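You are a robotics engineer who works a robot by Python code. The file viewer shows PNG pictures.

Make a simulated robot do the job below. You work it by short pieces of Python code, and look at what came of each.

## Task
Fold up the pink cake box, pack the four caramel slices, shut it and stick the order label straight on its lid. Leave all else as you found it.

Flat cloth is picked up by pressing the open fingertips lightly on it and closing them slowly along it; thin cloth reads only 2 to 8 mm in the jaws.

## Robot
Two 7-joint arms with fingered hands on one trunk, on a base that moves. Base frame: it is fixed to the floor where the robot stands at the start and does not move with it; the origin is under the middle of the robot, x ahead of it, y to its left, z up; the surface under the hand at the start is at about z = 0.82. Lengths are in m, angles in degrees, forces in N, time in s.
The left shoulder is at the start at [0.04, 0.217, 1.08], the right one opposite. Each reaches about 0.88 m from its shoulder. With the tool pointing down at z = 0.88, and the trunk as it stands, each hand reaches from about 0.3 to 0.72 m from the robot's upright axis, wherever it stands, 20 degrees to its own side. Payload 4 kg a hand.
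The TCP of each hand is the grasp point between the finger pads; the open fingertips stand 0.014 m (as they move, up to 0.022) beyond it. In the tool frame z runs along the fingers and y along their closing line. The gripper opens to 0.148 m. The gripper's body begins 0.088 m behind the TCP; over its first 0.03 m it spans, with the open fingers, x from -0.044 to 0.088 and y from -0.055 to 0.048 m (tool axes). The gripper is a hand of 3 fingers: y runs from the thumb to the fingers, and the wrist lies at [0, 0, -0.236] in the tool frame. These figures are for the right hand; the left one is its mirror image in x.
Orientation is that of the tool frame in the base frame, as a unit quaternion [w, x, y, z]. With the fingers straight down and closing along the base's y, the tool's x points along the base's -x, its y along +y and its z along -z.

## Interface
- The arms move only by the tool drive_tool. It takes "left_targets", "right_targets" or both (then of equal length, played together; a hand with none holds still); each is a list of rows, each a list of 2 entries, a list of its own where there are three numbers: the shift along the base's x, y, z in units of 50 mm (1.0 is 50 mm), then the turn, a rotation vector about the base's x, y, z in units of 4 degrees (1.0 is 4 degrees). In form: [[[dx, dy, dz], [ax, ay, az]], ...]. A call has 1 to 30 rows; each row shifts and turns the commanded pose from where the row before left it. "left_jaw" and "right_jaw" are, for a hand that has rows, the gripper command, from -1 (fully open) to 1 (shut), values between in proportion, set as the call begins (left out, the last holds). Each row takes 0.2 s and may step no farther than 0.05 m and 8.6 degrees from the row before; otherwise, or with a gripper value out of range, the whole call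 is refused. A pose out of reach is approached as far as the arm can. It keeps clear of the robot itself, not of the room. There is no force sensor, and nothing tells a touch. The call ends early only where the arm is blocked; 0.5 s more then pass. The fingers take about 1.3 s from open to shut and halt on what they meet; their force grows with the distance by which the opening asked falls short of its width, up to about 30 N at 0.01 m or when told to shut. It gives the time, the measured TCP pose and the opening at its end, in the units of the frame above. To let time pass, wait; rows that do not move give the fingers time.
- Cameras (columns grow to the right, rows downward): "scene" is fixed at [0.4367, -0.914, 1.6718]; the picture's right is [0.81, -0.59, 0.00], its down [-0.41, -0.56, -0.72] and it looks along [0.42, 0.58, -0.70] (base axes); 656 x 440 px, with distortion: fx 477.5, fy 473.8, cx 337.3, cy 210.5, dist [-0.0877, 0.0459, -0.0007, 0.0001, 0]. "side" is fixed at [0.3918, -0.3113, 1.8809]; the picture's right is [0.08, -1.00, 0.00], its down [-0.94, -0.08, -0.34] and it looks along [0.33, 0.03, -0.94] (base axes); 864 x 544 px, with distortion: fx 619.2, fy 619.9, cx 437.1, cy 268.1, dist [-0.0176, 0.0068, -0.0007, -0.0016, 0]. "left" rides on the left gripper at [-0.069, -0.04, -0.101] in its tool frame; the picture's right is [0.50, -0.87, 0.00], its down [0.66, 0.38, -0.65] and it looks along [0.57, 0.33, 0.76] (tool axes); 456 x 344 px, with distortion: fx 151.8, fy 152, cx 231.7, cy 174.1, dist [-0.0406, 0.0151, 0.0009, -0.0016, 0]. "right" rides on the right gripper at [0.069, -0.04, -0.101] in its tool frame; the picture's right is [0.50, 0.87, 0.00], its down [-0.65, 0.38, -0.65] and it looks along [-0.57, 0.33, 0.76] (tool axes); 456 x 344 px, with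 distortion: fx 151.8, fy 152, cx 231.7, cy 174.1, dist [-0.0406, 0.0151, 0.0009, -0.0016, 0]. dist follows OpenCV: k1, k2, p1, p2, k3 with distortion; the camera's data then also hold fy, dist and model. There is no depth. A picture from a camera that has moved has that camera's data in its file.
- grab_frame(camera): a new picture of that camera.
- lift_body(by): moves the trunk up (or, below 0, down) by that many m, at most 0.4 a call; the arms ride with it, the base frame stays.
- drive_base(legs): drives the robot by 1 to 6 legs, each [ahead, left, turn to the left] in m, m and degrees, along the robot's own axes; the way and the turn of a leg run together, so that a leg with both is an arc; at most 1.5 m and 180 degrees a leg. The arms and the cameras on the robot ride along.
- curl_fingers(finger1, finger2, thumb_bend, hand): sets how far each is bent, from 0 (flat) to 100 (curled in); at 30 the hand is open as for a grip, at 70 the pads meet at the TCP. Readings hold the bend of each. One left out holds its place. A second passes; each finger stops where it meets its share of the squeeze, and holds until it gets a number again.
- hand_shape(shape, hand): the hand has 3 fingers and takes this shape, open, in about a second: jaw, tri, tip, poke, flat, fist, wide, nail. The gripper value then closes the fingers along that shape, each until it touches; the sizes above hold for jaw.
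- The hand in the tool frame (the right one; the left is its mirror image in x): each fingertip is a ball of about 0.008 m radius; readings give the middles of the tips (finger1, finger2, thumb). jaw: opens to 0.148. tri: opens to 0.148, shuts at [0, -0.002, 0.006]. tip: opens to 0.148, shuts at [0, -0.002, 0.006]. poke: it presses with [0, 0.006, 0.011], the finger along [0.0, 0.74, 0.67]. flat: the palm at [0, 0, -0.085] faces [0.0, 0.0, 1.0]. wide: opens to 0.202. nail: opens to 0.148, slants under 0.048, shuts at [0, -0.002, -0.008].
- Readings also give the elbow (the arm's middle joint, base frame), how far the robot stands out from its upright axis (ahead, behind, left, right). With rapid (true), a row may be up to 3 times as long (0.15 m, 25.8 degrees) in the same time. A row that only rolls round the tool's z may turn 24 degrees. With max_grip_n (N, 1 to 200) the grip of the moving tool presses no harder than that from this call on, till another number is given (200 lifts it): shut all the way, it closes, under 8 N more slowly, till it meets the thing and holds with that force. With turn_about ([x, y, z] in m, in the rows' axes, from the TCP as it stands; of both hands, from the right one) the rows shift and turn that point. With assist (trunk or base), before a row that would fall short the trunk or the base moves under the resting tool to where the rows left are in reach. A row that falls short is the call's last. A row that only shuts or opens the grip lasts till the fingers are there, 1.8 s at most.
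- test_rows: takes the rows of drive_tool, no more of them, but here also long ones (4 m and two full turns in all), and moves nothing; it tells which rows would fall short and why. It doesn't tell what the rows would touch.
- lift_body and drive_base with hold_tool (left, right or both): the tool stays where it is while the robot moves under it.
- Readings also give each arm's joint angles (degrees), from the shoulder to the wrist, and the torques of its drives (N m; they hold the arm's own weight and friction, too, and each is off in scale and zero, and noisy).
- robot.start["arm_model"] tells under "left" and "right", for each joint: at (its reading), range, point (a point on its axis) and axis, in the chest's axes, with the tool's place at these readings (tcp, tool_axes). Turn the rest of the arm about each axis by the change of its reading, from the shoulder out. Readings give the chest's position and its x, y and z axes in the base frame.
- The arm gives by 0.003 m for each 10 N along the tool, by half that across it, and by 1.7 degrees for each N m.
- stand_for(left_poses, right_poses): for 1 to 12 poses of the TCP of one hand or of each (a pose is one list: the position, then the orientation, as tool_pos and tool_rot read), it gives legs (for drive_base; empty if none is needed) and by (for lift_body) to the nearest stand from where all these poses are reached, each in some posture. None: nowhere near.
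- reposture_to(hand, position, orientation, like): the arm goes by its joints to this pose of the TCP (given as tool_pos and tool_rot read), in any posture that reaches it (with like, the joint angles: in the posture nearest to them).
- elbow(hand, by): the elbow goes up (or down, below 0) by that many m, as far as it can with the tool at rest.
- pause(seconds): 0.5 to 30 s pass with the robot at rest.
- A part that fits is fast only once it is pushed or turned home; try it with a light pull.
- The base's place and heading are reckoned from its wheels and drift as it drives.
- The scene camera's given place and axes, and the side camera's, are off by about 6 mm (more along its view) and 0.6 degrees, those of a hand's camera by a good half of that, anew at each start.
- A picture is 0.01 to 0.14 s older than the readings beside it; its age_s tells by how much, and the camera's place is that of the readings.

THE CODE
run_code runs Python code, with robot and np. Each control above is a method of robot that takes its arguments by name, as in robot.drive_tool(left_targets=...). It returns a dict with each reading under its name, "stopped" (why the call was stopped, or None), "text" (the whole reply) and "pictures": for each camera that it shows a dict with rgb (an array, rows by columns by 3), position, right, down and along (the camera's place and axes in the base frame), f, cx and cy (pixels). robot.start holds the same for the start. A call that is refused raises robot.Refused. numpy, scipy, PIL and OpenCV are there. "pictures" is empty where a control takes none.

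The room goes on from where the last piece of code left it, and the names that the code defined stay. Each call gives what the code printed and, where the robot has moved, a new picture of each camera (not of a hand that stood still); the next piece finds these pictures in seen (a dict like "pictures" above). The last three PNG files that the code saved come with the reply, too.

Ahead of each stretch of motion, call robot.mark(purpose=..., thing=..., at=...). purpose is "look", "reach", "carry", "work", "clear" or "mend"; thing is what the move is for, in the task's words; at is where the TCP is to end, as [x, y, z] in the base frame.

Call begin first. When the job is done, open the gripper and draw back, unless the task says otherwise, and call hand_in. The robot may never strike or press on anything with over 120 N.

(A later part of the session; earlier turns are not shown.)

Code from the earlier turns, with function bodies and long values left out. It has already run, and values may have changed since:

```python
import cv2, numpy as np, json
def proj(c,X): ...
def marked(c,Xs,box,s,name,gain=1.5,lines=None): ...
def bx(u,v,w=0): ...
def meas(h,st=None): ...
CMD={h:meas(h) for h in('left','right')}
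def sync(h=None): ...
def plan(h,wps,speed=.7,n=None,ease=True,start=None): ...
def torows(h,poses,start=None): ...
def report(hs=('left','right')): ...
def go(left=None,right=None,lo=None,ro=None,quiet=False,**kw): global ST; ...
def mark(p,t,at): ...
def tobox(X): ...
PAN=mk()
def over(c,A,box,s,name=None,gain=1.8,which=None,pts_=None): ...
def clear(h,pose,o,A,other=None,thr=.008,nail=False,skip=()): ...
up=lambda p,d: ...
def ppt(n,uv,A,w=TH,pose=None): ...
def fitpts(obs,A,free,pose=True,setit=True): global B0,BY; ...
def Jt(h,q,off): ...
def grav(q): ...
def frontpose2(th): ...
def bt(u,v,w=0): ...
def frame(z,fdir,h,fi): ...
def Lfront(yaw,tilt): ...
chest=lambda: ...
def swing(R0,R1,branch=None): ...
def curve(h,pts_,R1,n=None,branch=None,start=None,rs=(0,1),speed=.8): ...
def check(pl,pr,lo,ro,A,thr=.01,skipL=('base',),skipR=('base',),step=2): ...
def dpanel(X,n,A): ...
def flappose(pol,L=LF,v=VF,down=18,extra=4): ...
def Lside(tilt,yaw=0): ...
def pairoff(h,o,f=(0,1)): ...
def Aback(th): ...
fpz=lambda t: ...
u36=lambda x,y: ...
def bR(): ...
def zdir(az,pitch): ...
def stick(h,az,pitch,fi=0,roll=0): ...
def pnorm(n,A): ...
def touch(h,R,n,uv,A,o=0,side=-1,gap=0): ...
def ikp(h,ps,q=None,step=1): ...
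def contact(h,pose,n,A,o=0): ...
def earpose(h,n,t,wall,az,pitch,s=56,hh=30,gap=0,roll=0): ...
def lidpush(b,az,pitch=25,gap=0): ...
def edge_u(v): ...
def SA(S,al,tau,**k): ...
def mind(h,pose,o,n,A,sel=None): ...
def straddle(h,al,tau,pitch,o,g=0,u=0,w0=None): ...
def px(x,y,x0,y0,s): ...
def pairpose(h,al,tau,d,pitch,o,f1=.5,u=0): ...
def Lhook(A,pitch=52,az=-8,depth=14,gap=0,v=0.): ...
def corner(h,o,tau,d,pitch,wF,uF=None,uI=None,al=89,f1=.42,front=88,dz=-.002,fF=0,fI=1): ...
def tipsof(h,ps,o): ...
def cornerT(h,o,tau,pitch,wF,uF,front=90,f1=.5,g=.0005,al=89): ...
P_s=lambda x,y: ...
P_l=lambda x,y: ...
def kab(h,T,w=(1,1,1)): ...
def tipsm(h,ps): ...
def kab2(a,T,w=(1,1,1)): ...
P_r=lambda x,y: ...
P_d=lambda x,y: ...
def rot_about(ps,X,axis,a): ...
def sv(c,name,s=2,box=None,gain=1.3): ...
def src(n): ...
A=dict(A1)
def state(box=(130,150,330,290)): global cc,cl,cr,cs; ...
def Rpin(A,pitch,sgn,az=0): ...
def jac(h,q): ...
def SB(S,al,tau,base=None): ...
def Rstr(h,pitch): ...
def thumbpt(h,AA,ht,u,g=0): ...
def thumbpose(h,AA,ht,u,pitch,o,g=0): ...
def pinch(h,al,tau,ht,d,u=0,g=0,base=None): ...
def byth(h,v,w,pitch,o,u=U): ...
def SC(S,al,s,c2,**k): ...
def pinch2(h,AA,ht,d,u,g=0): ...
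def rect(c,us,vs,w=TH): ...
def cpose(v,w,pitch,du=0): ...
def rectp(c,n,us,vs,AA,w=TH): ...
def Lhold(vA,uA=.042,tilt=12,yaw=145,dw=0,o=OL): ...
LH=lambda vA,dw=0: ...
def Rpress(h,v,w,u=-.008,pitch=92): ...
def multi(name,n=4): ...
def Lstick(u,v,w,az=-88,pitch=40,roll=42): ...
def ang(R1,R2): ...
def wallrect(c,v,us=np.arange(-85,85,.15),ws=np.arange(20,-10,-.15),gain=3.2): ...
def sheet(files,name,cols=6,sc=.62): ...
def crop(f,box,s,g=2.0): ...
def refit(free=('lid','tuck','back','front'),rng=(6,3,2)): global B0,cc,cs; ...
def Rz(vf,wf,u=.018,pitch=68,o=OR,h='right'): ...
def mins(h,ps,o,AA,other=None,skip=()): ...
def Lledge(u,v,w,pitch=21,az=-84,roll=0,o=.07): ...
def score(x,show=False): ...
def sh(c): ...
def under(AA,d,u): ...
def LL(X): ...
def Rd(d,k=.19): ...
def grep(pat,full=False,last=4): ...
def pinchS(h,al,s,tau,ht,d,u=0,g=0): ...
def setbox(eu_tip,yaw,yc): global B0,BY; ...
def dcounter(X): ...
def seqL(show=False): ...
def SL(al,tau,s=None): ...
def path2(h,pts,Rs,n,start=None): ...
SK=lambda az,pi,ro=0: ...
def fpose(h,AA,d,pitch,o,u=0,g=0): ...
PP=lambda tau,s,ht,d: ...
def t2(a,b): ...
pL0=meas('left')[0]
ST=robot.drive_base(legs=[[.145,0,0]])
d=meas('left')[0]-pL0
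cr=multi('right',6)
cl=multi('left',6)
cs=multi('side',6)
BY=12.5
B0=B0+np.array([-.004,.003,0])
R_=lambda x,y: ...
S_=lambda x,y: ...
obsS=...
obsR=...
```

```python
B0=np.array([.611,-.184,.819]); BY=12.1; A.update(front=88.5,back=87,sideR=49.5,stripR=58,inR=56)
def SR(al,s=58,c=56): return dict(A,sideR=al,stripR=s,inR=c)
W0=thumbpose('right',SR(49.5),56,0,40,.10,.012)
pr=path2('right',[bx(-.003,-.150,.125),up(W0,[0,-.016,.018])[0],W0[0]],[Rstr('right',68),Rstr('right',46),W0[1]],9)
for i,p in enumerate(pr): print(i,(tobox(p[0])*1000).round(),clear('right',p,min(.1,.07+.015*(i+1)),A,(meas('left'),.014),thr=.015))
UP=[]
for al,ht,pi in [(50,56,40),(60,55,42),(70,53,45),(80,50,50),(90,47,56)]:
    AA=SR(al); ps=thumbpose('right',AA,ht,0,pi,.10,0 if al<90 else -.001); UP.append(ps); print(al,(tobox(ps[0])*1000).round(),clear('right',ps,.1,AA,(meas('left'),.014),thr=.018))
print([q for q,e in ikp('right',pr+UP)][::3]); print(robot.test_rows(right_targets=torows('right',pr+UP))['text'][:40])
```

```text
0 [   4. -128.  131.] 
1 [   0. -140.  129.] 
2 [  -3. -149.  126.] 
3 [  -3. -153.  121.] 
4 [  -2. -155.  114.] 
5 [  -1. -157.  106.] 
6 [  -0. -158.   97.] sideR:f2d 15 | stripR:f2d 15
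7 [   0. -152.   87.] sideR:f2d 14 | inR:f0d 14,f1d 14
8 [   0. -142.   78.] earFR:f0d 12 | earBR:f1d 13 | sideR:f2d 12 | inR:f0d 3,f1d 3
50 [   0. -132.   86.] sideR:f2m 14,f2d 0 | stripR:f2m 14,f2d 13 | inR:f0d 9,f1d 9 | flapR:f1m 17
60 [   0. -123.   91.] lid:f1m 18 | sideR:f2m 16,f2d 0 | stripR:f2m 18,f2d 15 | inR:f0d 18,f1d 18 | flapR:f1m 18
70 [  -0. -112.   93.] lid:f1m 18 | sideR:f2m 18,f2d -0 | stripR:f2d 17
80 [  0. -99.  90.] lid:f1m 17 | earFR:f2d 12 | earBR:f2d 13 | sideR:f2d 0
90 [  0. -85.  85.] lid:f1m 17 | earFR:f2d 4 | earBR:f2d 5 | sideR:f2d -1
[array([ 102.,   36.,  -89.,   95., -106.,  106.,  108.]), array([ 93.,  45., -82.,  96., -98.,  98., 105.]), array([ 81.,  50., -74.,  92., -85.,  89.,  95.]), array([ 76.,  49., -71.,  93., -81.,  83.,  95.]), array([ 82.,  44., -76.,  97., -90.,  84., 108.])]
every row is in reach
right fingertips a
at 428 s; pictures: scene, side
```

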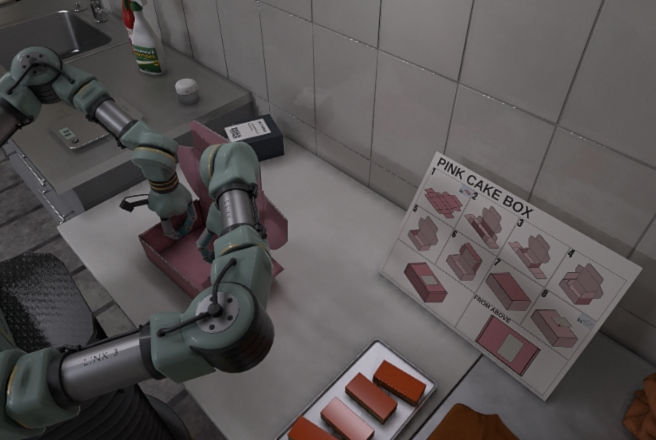

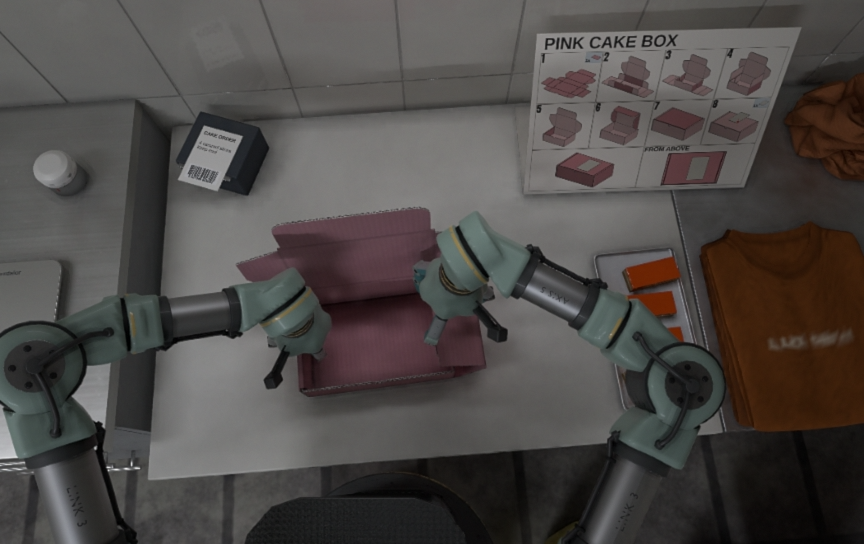

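```python
W0=thumbpose('right',SR(49.5),57,0,34,.10,.008)
pr=path2('right',[bx(-.003,-.150,.125),up(W0,[0,-.016,.016])[0],W0[0]],[Rstr('right',64),Rstr('right',41),W0[1]],10)
for i,p in enumerate(pr): print(i,(tobox(p[0])*1000).round(),clear('right',p,min(.1,.07+.015*(i+1)),A,(meas('left'),.014),thr=.012))
mark('mend','right side wall of the cake box',W0[0])
go(None,pr,ro=.10,max_grip_n=12); state(); cr=multi('right',6)
over(cr,A,(100,0,380,280),3.8,'a.png',2.0); marked(cr,None,(100,0,380,280),3.8,'b.png',2.0);
```

```text
0 [   5. -126.  131.] 
1 [   2. -136.  130.] 
2 [  -2. -145.  128.] 
3 [  -3. -151.  125.] 
4 [  -3. -155.  120.] 
5 [  -2. -158.  114.] 
6 [  -0. -160.  107.] 
7 [   0. -160.  100.] 
8 [   0. -154.   92.] sideR:f2d 11
9 [   0. -145.   85.] sideR:f2d 8
right pos [ 0.6394 -0.3269  0.9048] err [-1.9 -1.5  1.3] ang 0.2 open 0.0988 bend [43.0, 43.0, 44.0] q [71.7, 51.3, -68.5, 90.9, -75.3, 83.1, 89.2] 
   tips [[0.0504, 0.0297, 0.0067], [-0.0494, 0.0289, 0.0062], [0.0002, -0.0582, 0.0054]] tq [12.34, 2.41, 4.45, 1.93, 0.56, -0.07, 0.13]
L [[-1.8, 105.3, 30.9], [8.1, 106.2, 31.5], [1.9, 125.7, 32.2]] [72.0, 72.0, 62.0]
R [[-52.6, -123.4, 106.5], [47.2, -124.5, 106.4], [-2.3, -173.7, 34.5]] [43.0, 43.0, 44.0]
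at 431 s; pictures: scene, right, side, a.png, b.png
```

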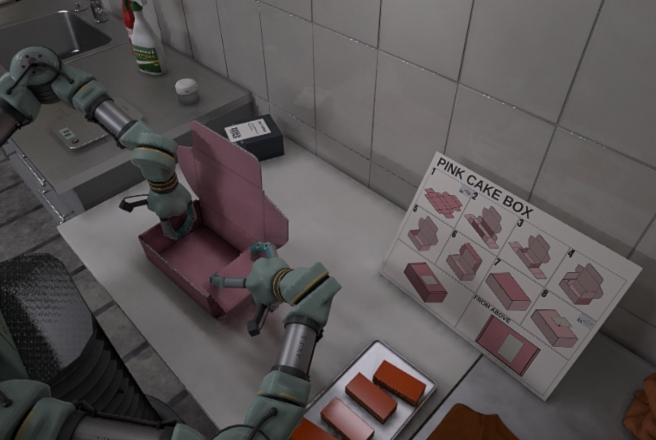

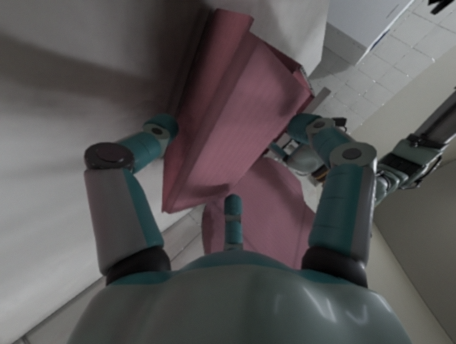

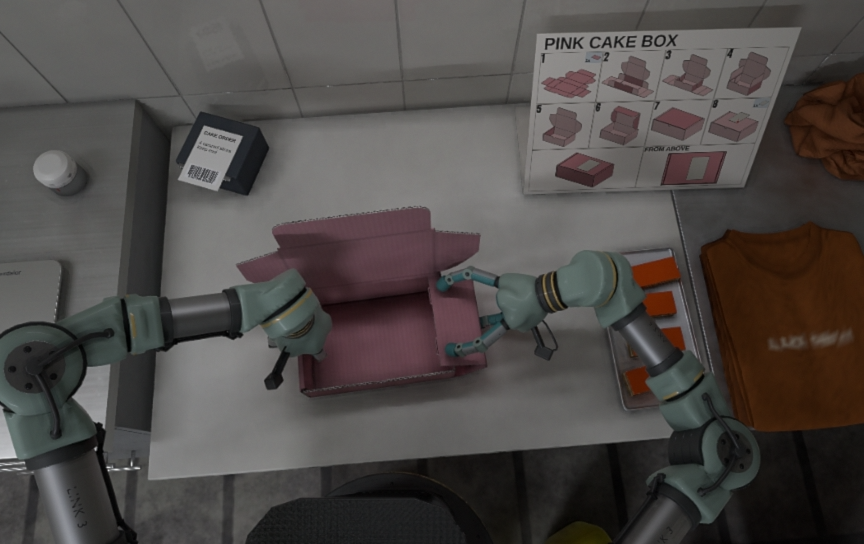

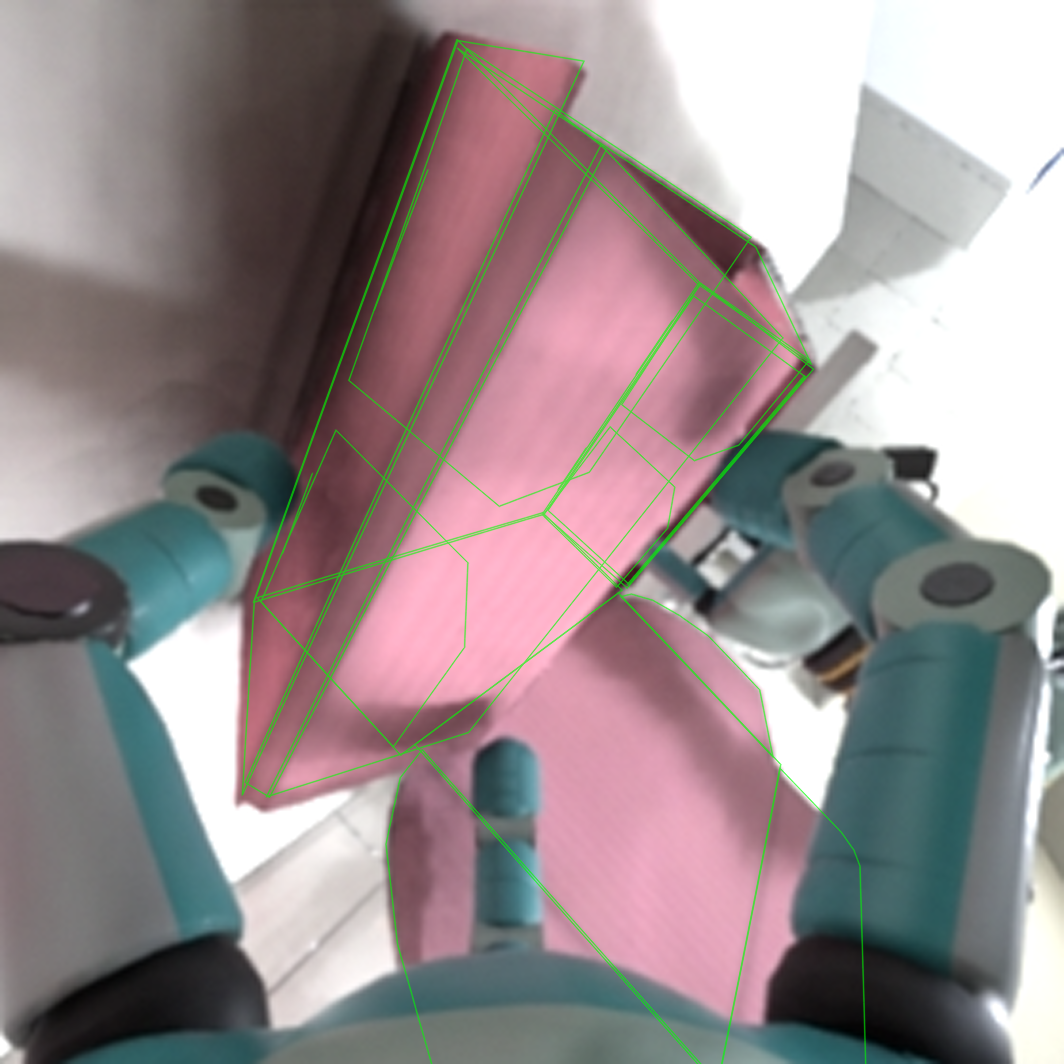

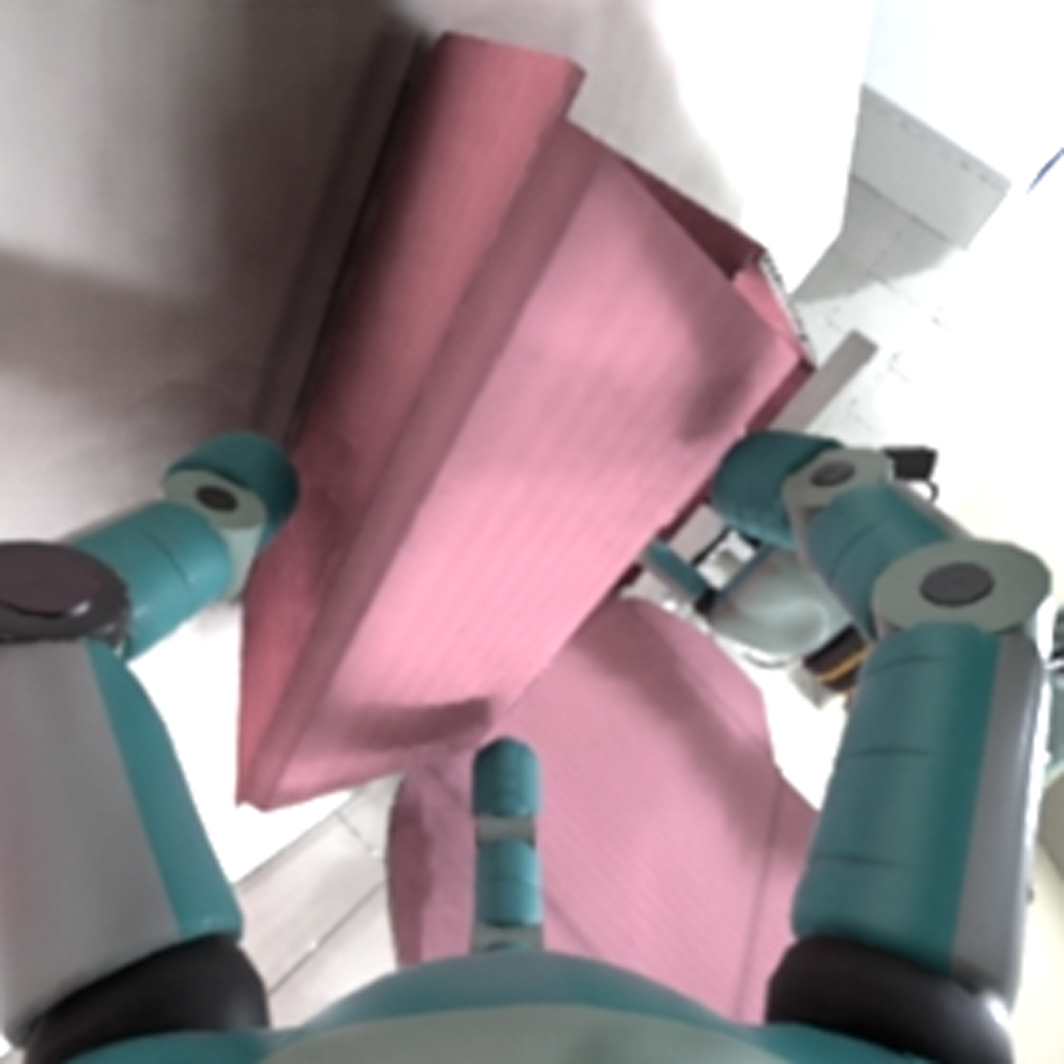

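```python
cr=multi('right',10)
marked(cr,None,(235,10,305,80),15,'a.png',2.0)
for s in (35,45,55,65,75):
    AA=SR(49.5,s,113-s); a=proj(cr,ppt('stripR',[(-75,-200.5),(-75,-208)],AA,0)); b=proj(cr,ppt('inR',[(-75,-208),(-73.5,-283)],AA,0)); d=a[1]-a[0]; e=b[1]-b[0]
    f=proj(cr,ppt('stripR',[(75,-200.5),(75,-208)],AA,0)); g=f[1]-f[0]
    print(s,a.round(1).tolist(),np.degrees(np.arctan2(d[1],d[0])).round(1),np.degrees(np.arctan2(e[1],e[0])).round(1),'back',g.round(1))
marked(cr,None,(150,185,190,225),24,'b.png',2.0);
```

```text
35 [[244.3, 26.9], [256.3, 35.2]] 34.7 46.9 back [4.3 5.7]
45 [[244.5, 27.1], [257.6, 36.6]] 36.2 46.8 back [5.4 5. ]
55 [[244.8, 27.3], [258.5, 37.7]] 37.4 46.8 back [6.3 4.2]
65 [[245.1, 27.5], [259.0, 38.5]] 38.5 46.7 back [7.  3.2]
75 [[245.4, 27.7], [259.0, 39.0]] 39.5 46.6 back [7.4 2.2]
at 431 s; pictures: a.png, b.png
```

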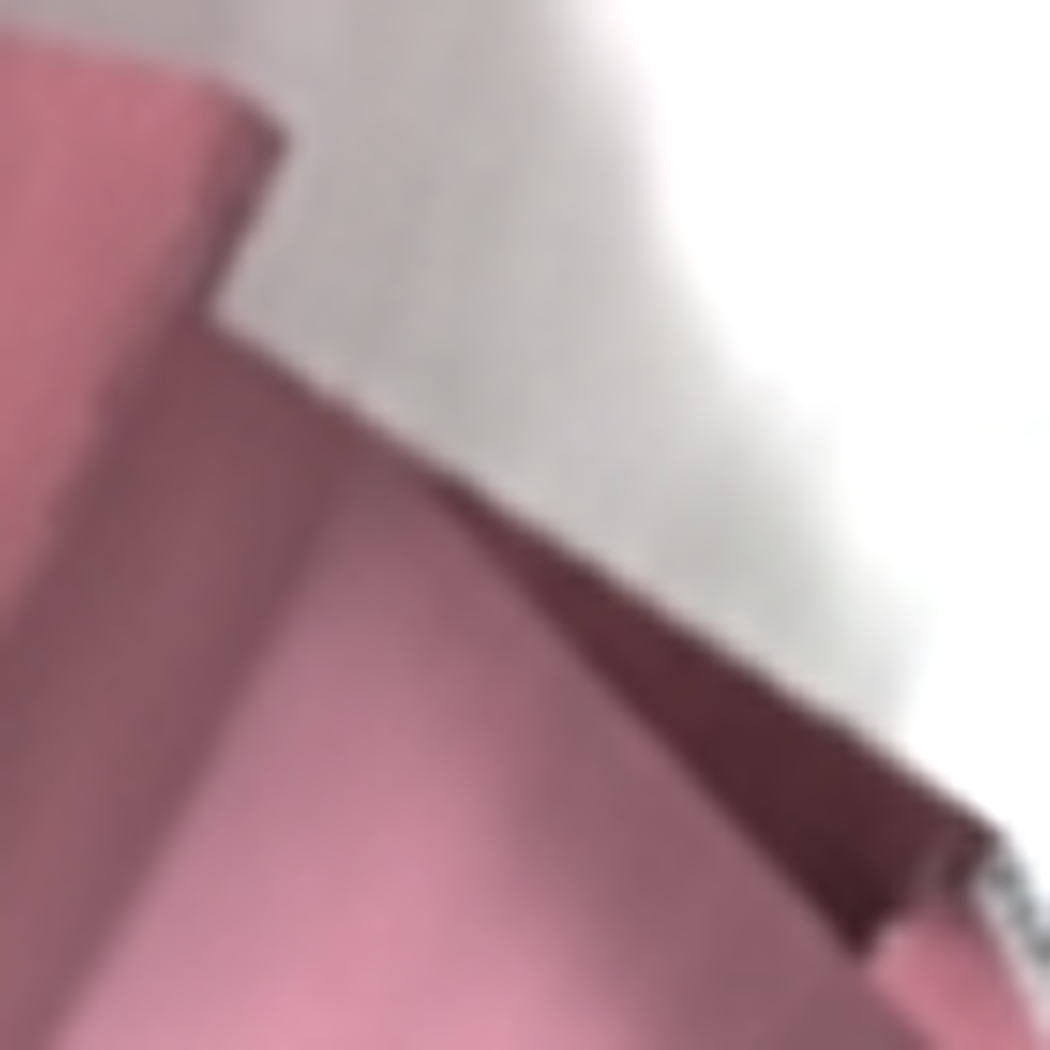

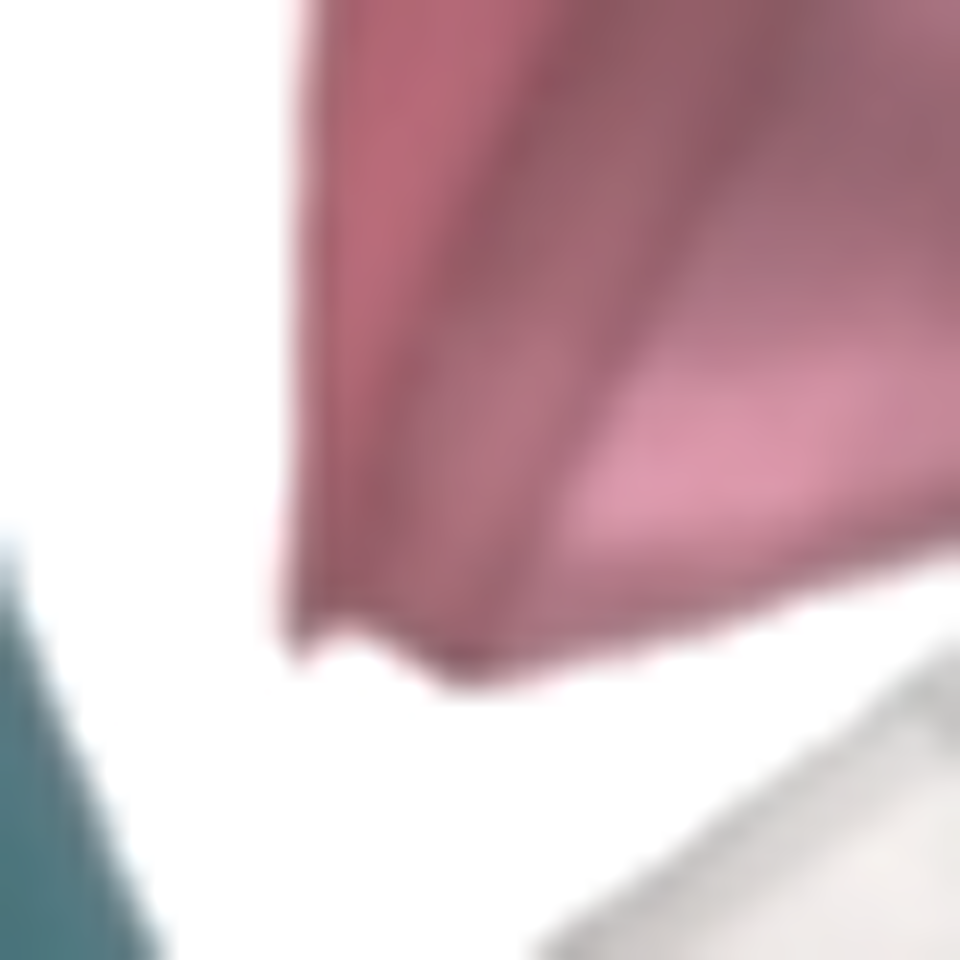

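```python
A.update(stripR=60,inR=53); SR=lambda al,s=60,c=53: dict(A,sideR=al,stripR=s,inR=c)
UP=[thumbpose('right',SR(al),ht,0,pi,.10,0 if al<90 else -.0015) for al,ht,pi in [(52,56,36),(60,55,40),(70,53,45),(80,50,50),(90,47,57)]]
pr=plan('right',UP,n=11)
mark('mend','right side wall of the cake box (stand it upright)',UP[-1][0])
go(None,pr); state(); cr=multi('right',4); cl=multi('left',4); AA=SR(90)
over(cr,AA,(100,0,380,280),3.8,'a.png',2.0); marked(cl,None,(0,130,170,310),5,'b.png',2.4); over(sh(cs),AA,(330,220,530,420),4.5,'c.png',1.8);
```

```text
right pos [ 0.6268 -0.2675  0.9047] err [-1.9 -1.   1.2] ang 0.6 open 0.101 bend [43.0, 43.0, 43.0] q [86.4, 41.2, -79.5, 100.4, -96.3, 86.2, 114.8] 
   tips [[0.0504, 0.0297, 0.0067], [-0.0494, 0.0289, 0.0062], [-0.0006, -0.0599, 0.0057]] tq [13.13, -2.52, 4.38, 1.47, 0.83, -0.39, 0.12]
L [[-1.3, 106.2, 31.5], [8.5, 107.0, 32.1], [2.3, 126.2, 31.9]] [72.0, 72.0, 62.0]
R [[-52.5, -56.2, 95.6], [47.3, -57.4, 96.5], [-1.3, -132.3, 48.6]] [43.0, 43.0, 43.0]
at 434 s; pictures: scene, right, side, a.png, b.png, c.png
```

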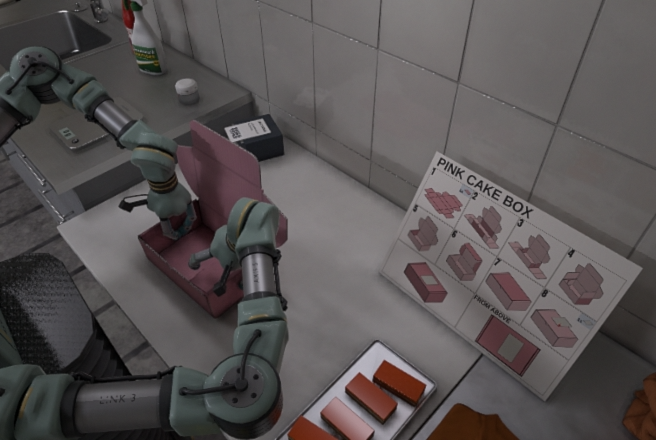

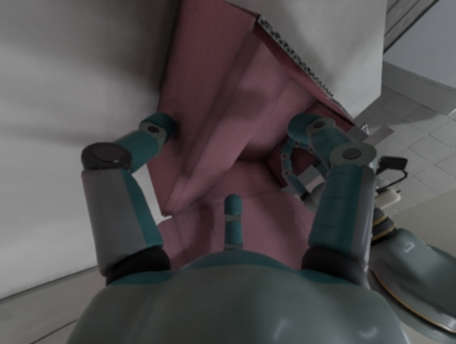

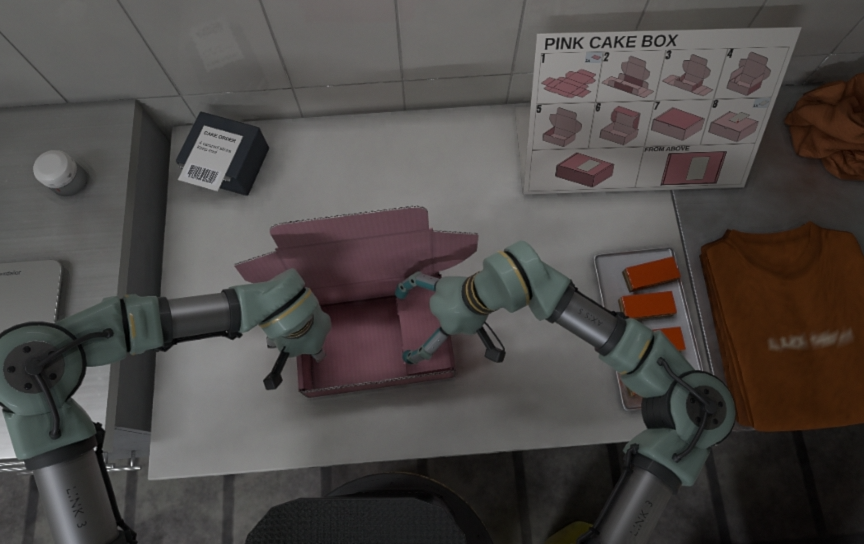

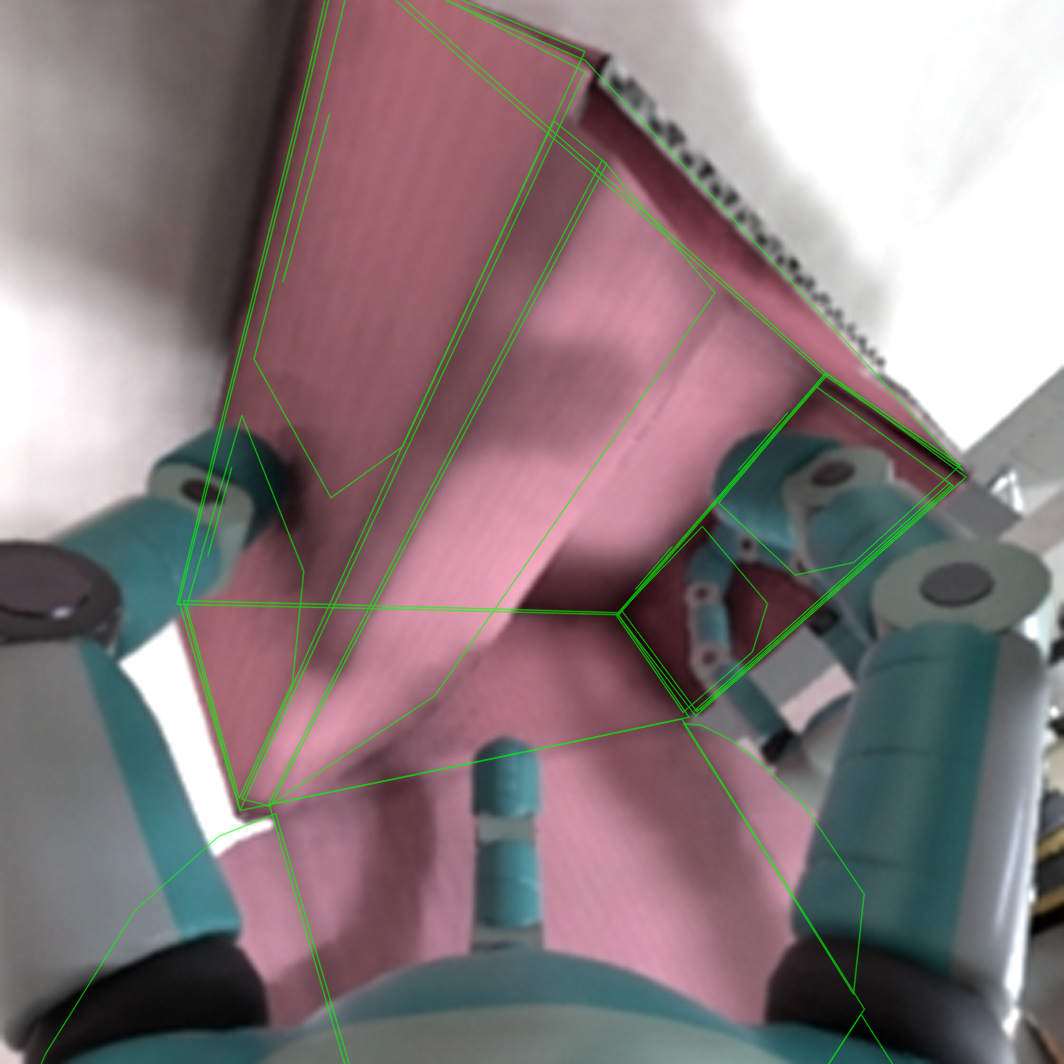

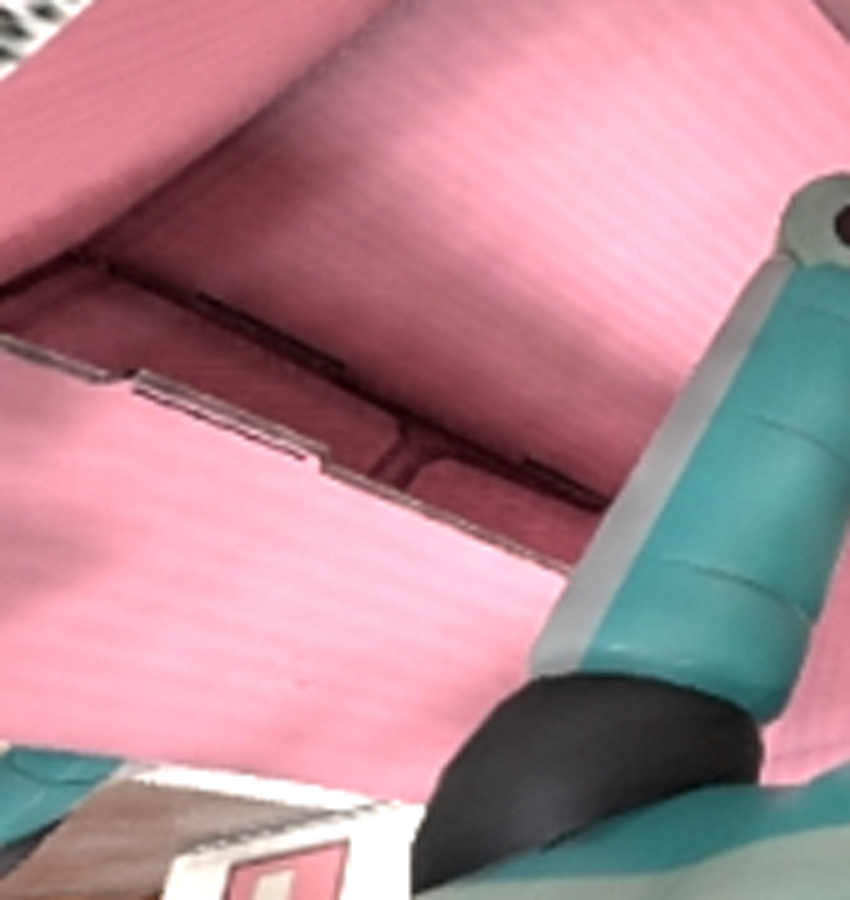

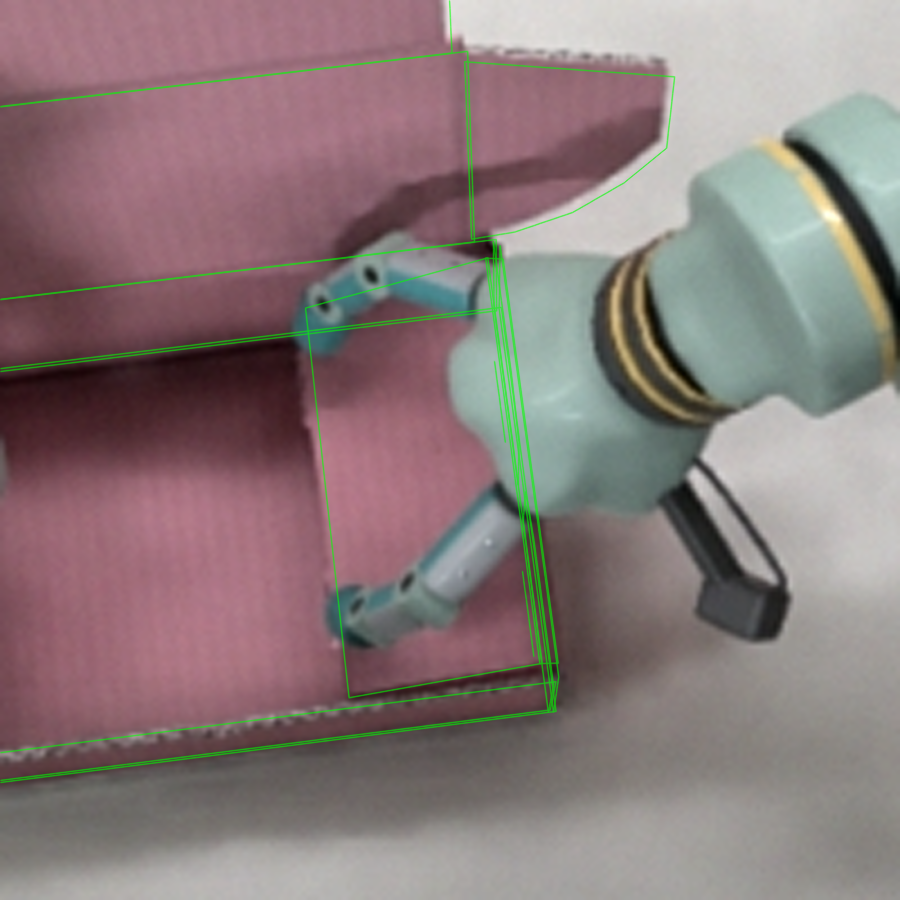

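```python
gb=-.001
PP=lambda tau,s,ht,d: pinchS('right',90,s,tau,ht,d,1,gb)
ps,o,pi,AA=PP(128,68,43,56); print(o,pi)
mark('mend','pink cake box (roll the right inner wall over)',ps[0])
go(None,plan('right',[PP(110,58,44,56)[0],ps],n=6,ease=False),ro=o+.004,max_grip_n=10)
ps,o,pi,AA=PP(158,83,30,60); print(o,pi,(tobox(ps[0])*1000).round(1))
go(None,plan('right',[PP(143,75,37,58)[0],ps],n=7,ease=False),ro=o+.003)
state(); cr=multi('right',4); cl=multi('left',6)
over(cr,AA,(100,0,380,280),3.8,'a.png',2.0); marked(cl,None,(0,140,130,270),8,'b.png',2.6);
```

```text
0.07316167529523256 80.4606750840484
right pos [ 0.6296 -0.2706  0.8771] err [-0.7 -1.5  0.9] ang 0.4 open 0.0679 bend [55.0, 55.0, 49.0] q [96.1, 31.1, -92.7, 100.4, -110.3, 97.2, 121.7] 
   tips [[0.0311, 0.0183, 0.0057], [-0.0315, 0.019, 0.0044], [-0.0007, -0.0451, 0.0059]] tq [13.81, -2.39, 4.53, 0.79, 0.47, -0.41, 0.0]
0.04764141870465302 93.32770118986234 [  1.  -98.1  35. ]
right pos [ 0.632  -0.28    0.8563] err [-0.5 -0.3  2.3] ang 0.1 open 0.0524 bend [61.0, 60.0, 55.0] q [99.1, 24.9, -100.6, 99.1, -116.4, 102.7, 123.8] 
   tips [[0.0238, 0.0134, 0.0039], [-0.0237, 0.0137, 0.0035], [-0.0001, -0.0348, 0.0046]] tq [13.6, -1.34, 4.48, 0.38, 0.38, -0.29, 0.01]
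L [[-1.2, 107.6, 30.7], [8.9, 108.0, 31.6], [3.8, 127.0, 31.5]] [72.0, 72.0, 62.0]
R [[-23.4, -85.1, 32.7], [24.1, -84.8, 33.0], [0.5, -133.3, 34.7]] [61.0, 60.0, 55.0]
at 438 s; pictures: scene, right, side, a.png, b.png
```

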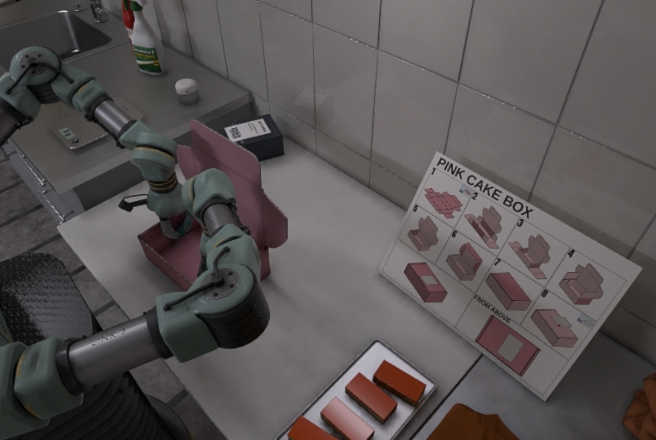

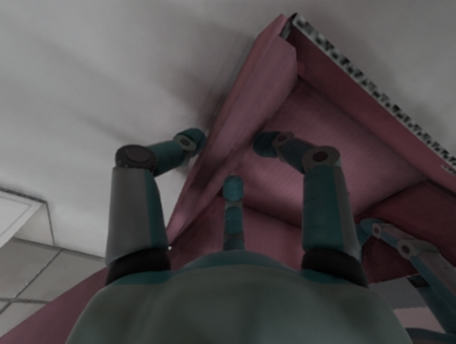

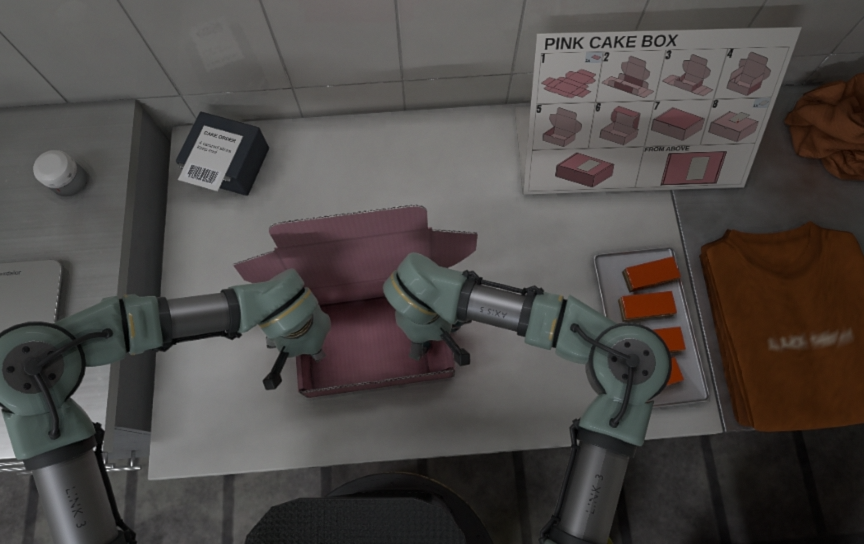

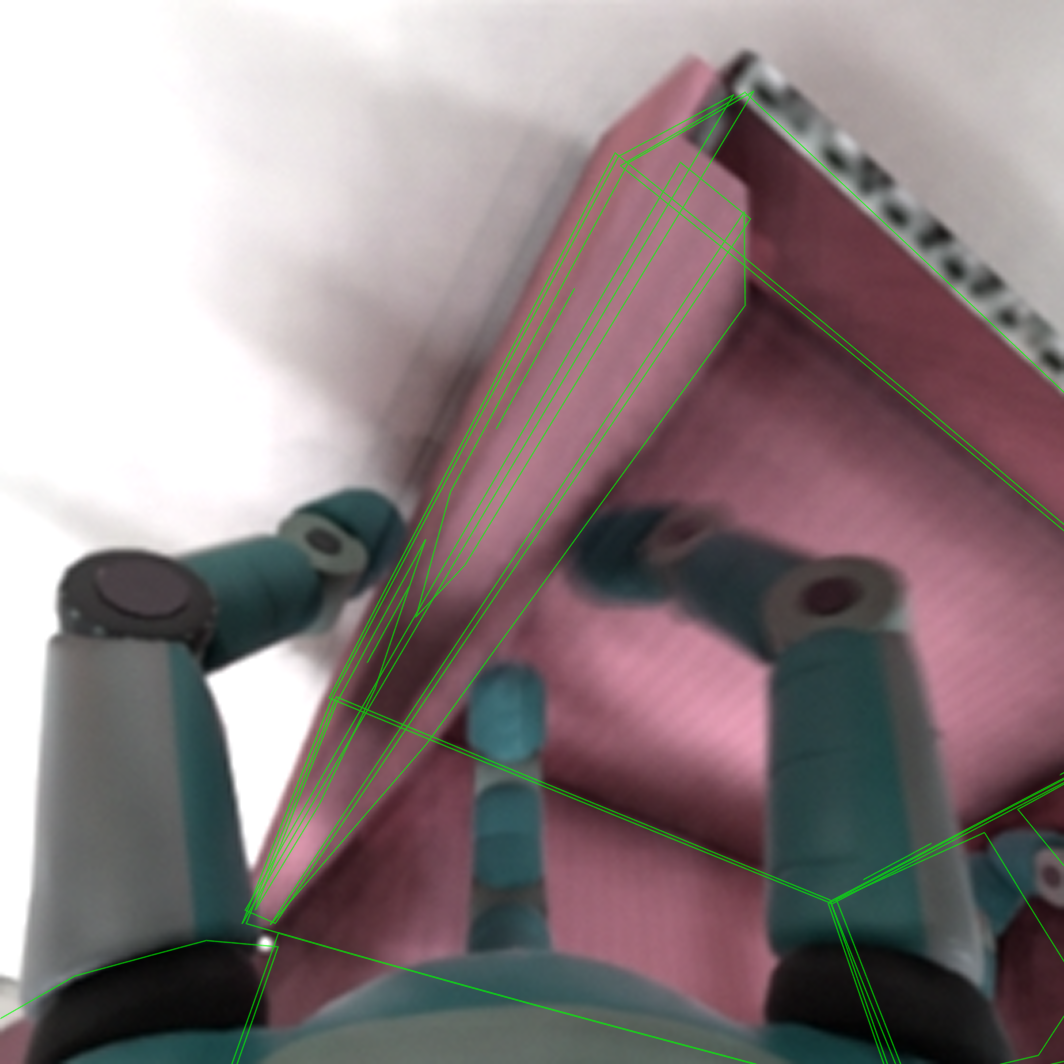

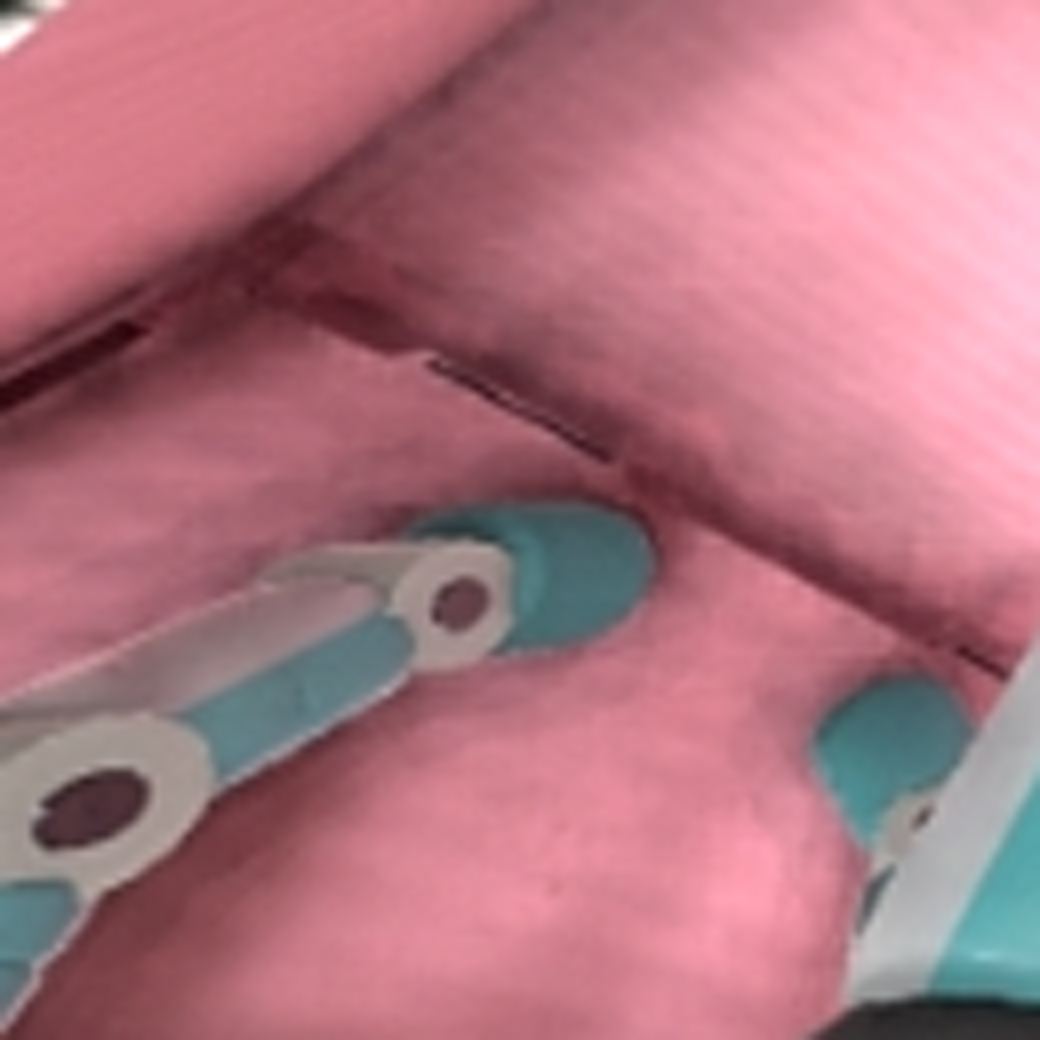

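```python
p1=(bx(.001,-.106,.0325),Rstr('right',92)); p2=(bx(.001,-.1125,.0345),Rstr('right',88))
mark('mend','pink cake box (seat the right tabs)',p2[0])
go(None,plan('right',[p1,p2],n=7,ease=False)+[p2]*3,ro=0,max_grip_n=15)
state(); cr=multi('right',4); cl=multi('left',6)
over(cr,SR(90,90,90),(100,0,380,280),3.8,'a.png',2.0); marked(cl,None,(0,140,130,270),8,'b.png',2.6);
```

```text
right pos [ 0.6338 -0.2945  0.854 ] err [-1.8 -0.7  0.5] ang 0.4 open 0.0285 bend [72.0, 71.0, 62.0] q [97.3, 30.0, -98.1, 100.7, -114.9, 99.6, 122.0] 
   tips [[0.0058, 0.007, 0.0], [-0.0073, 0.007, -0.0013], [-0.0003, -0.0197, 0.0033]] tq [13.7, -1.45, 4.44, 0.81, 0.52, -0.18, 0.07]
L [[-1.2, 107.6, 30.8], [8.9, 108.0, 31.7], [3.8, 127.0, 31.6]] [72.0, 72.0, 62.0]
R [[-6.7, -105.8, 35.2], [6.4, -105.9, 36.5], [-0.6, -132.4, 31.1]] [72.0, 71.0, 62.0]
at 441 s; pictures: scene, right, side, a.png, b.png
```

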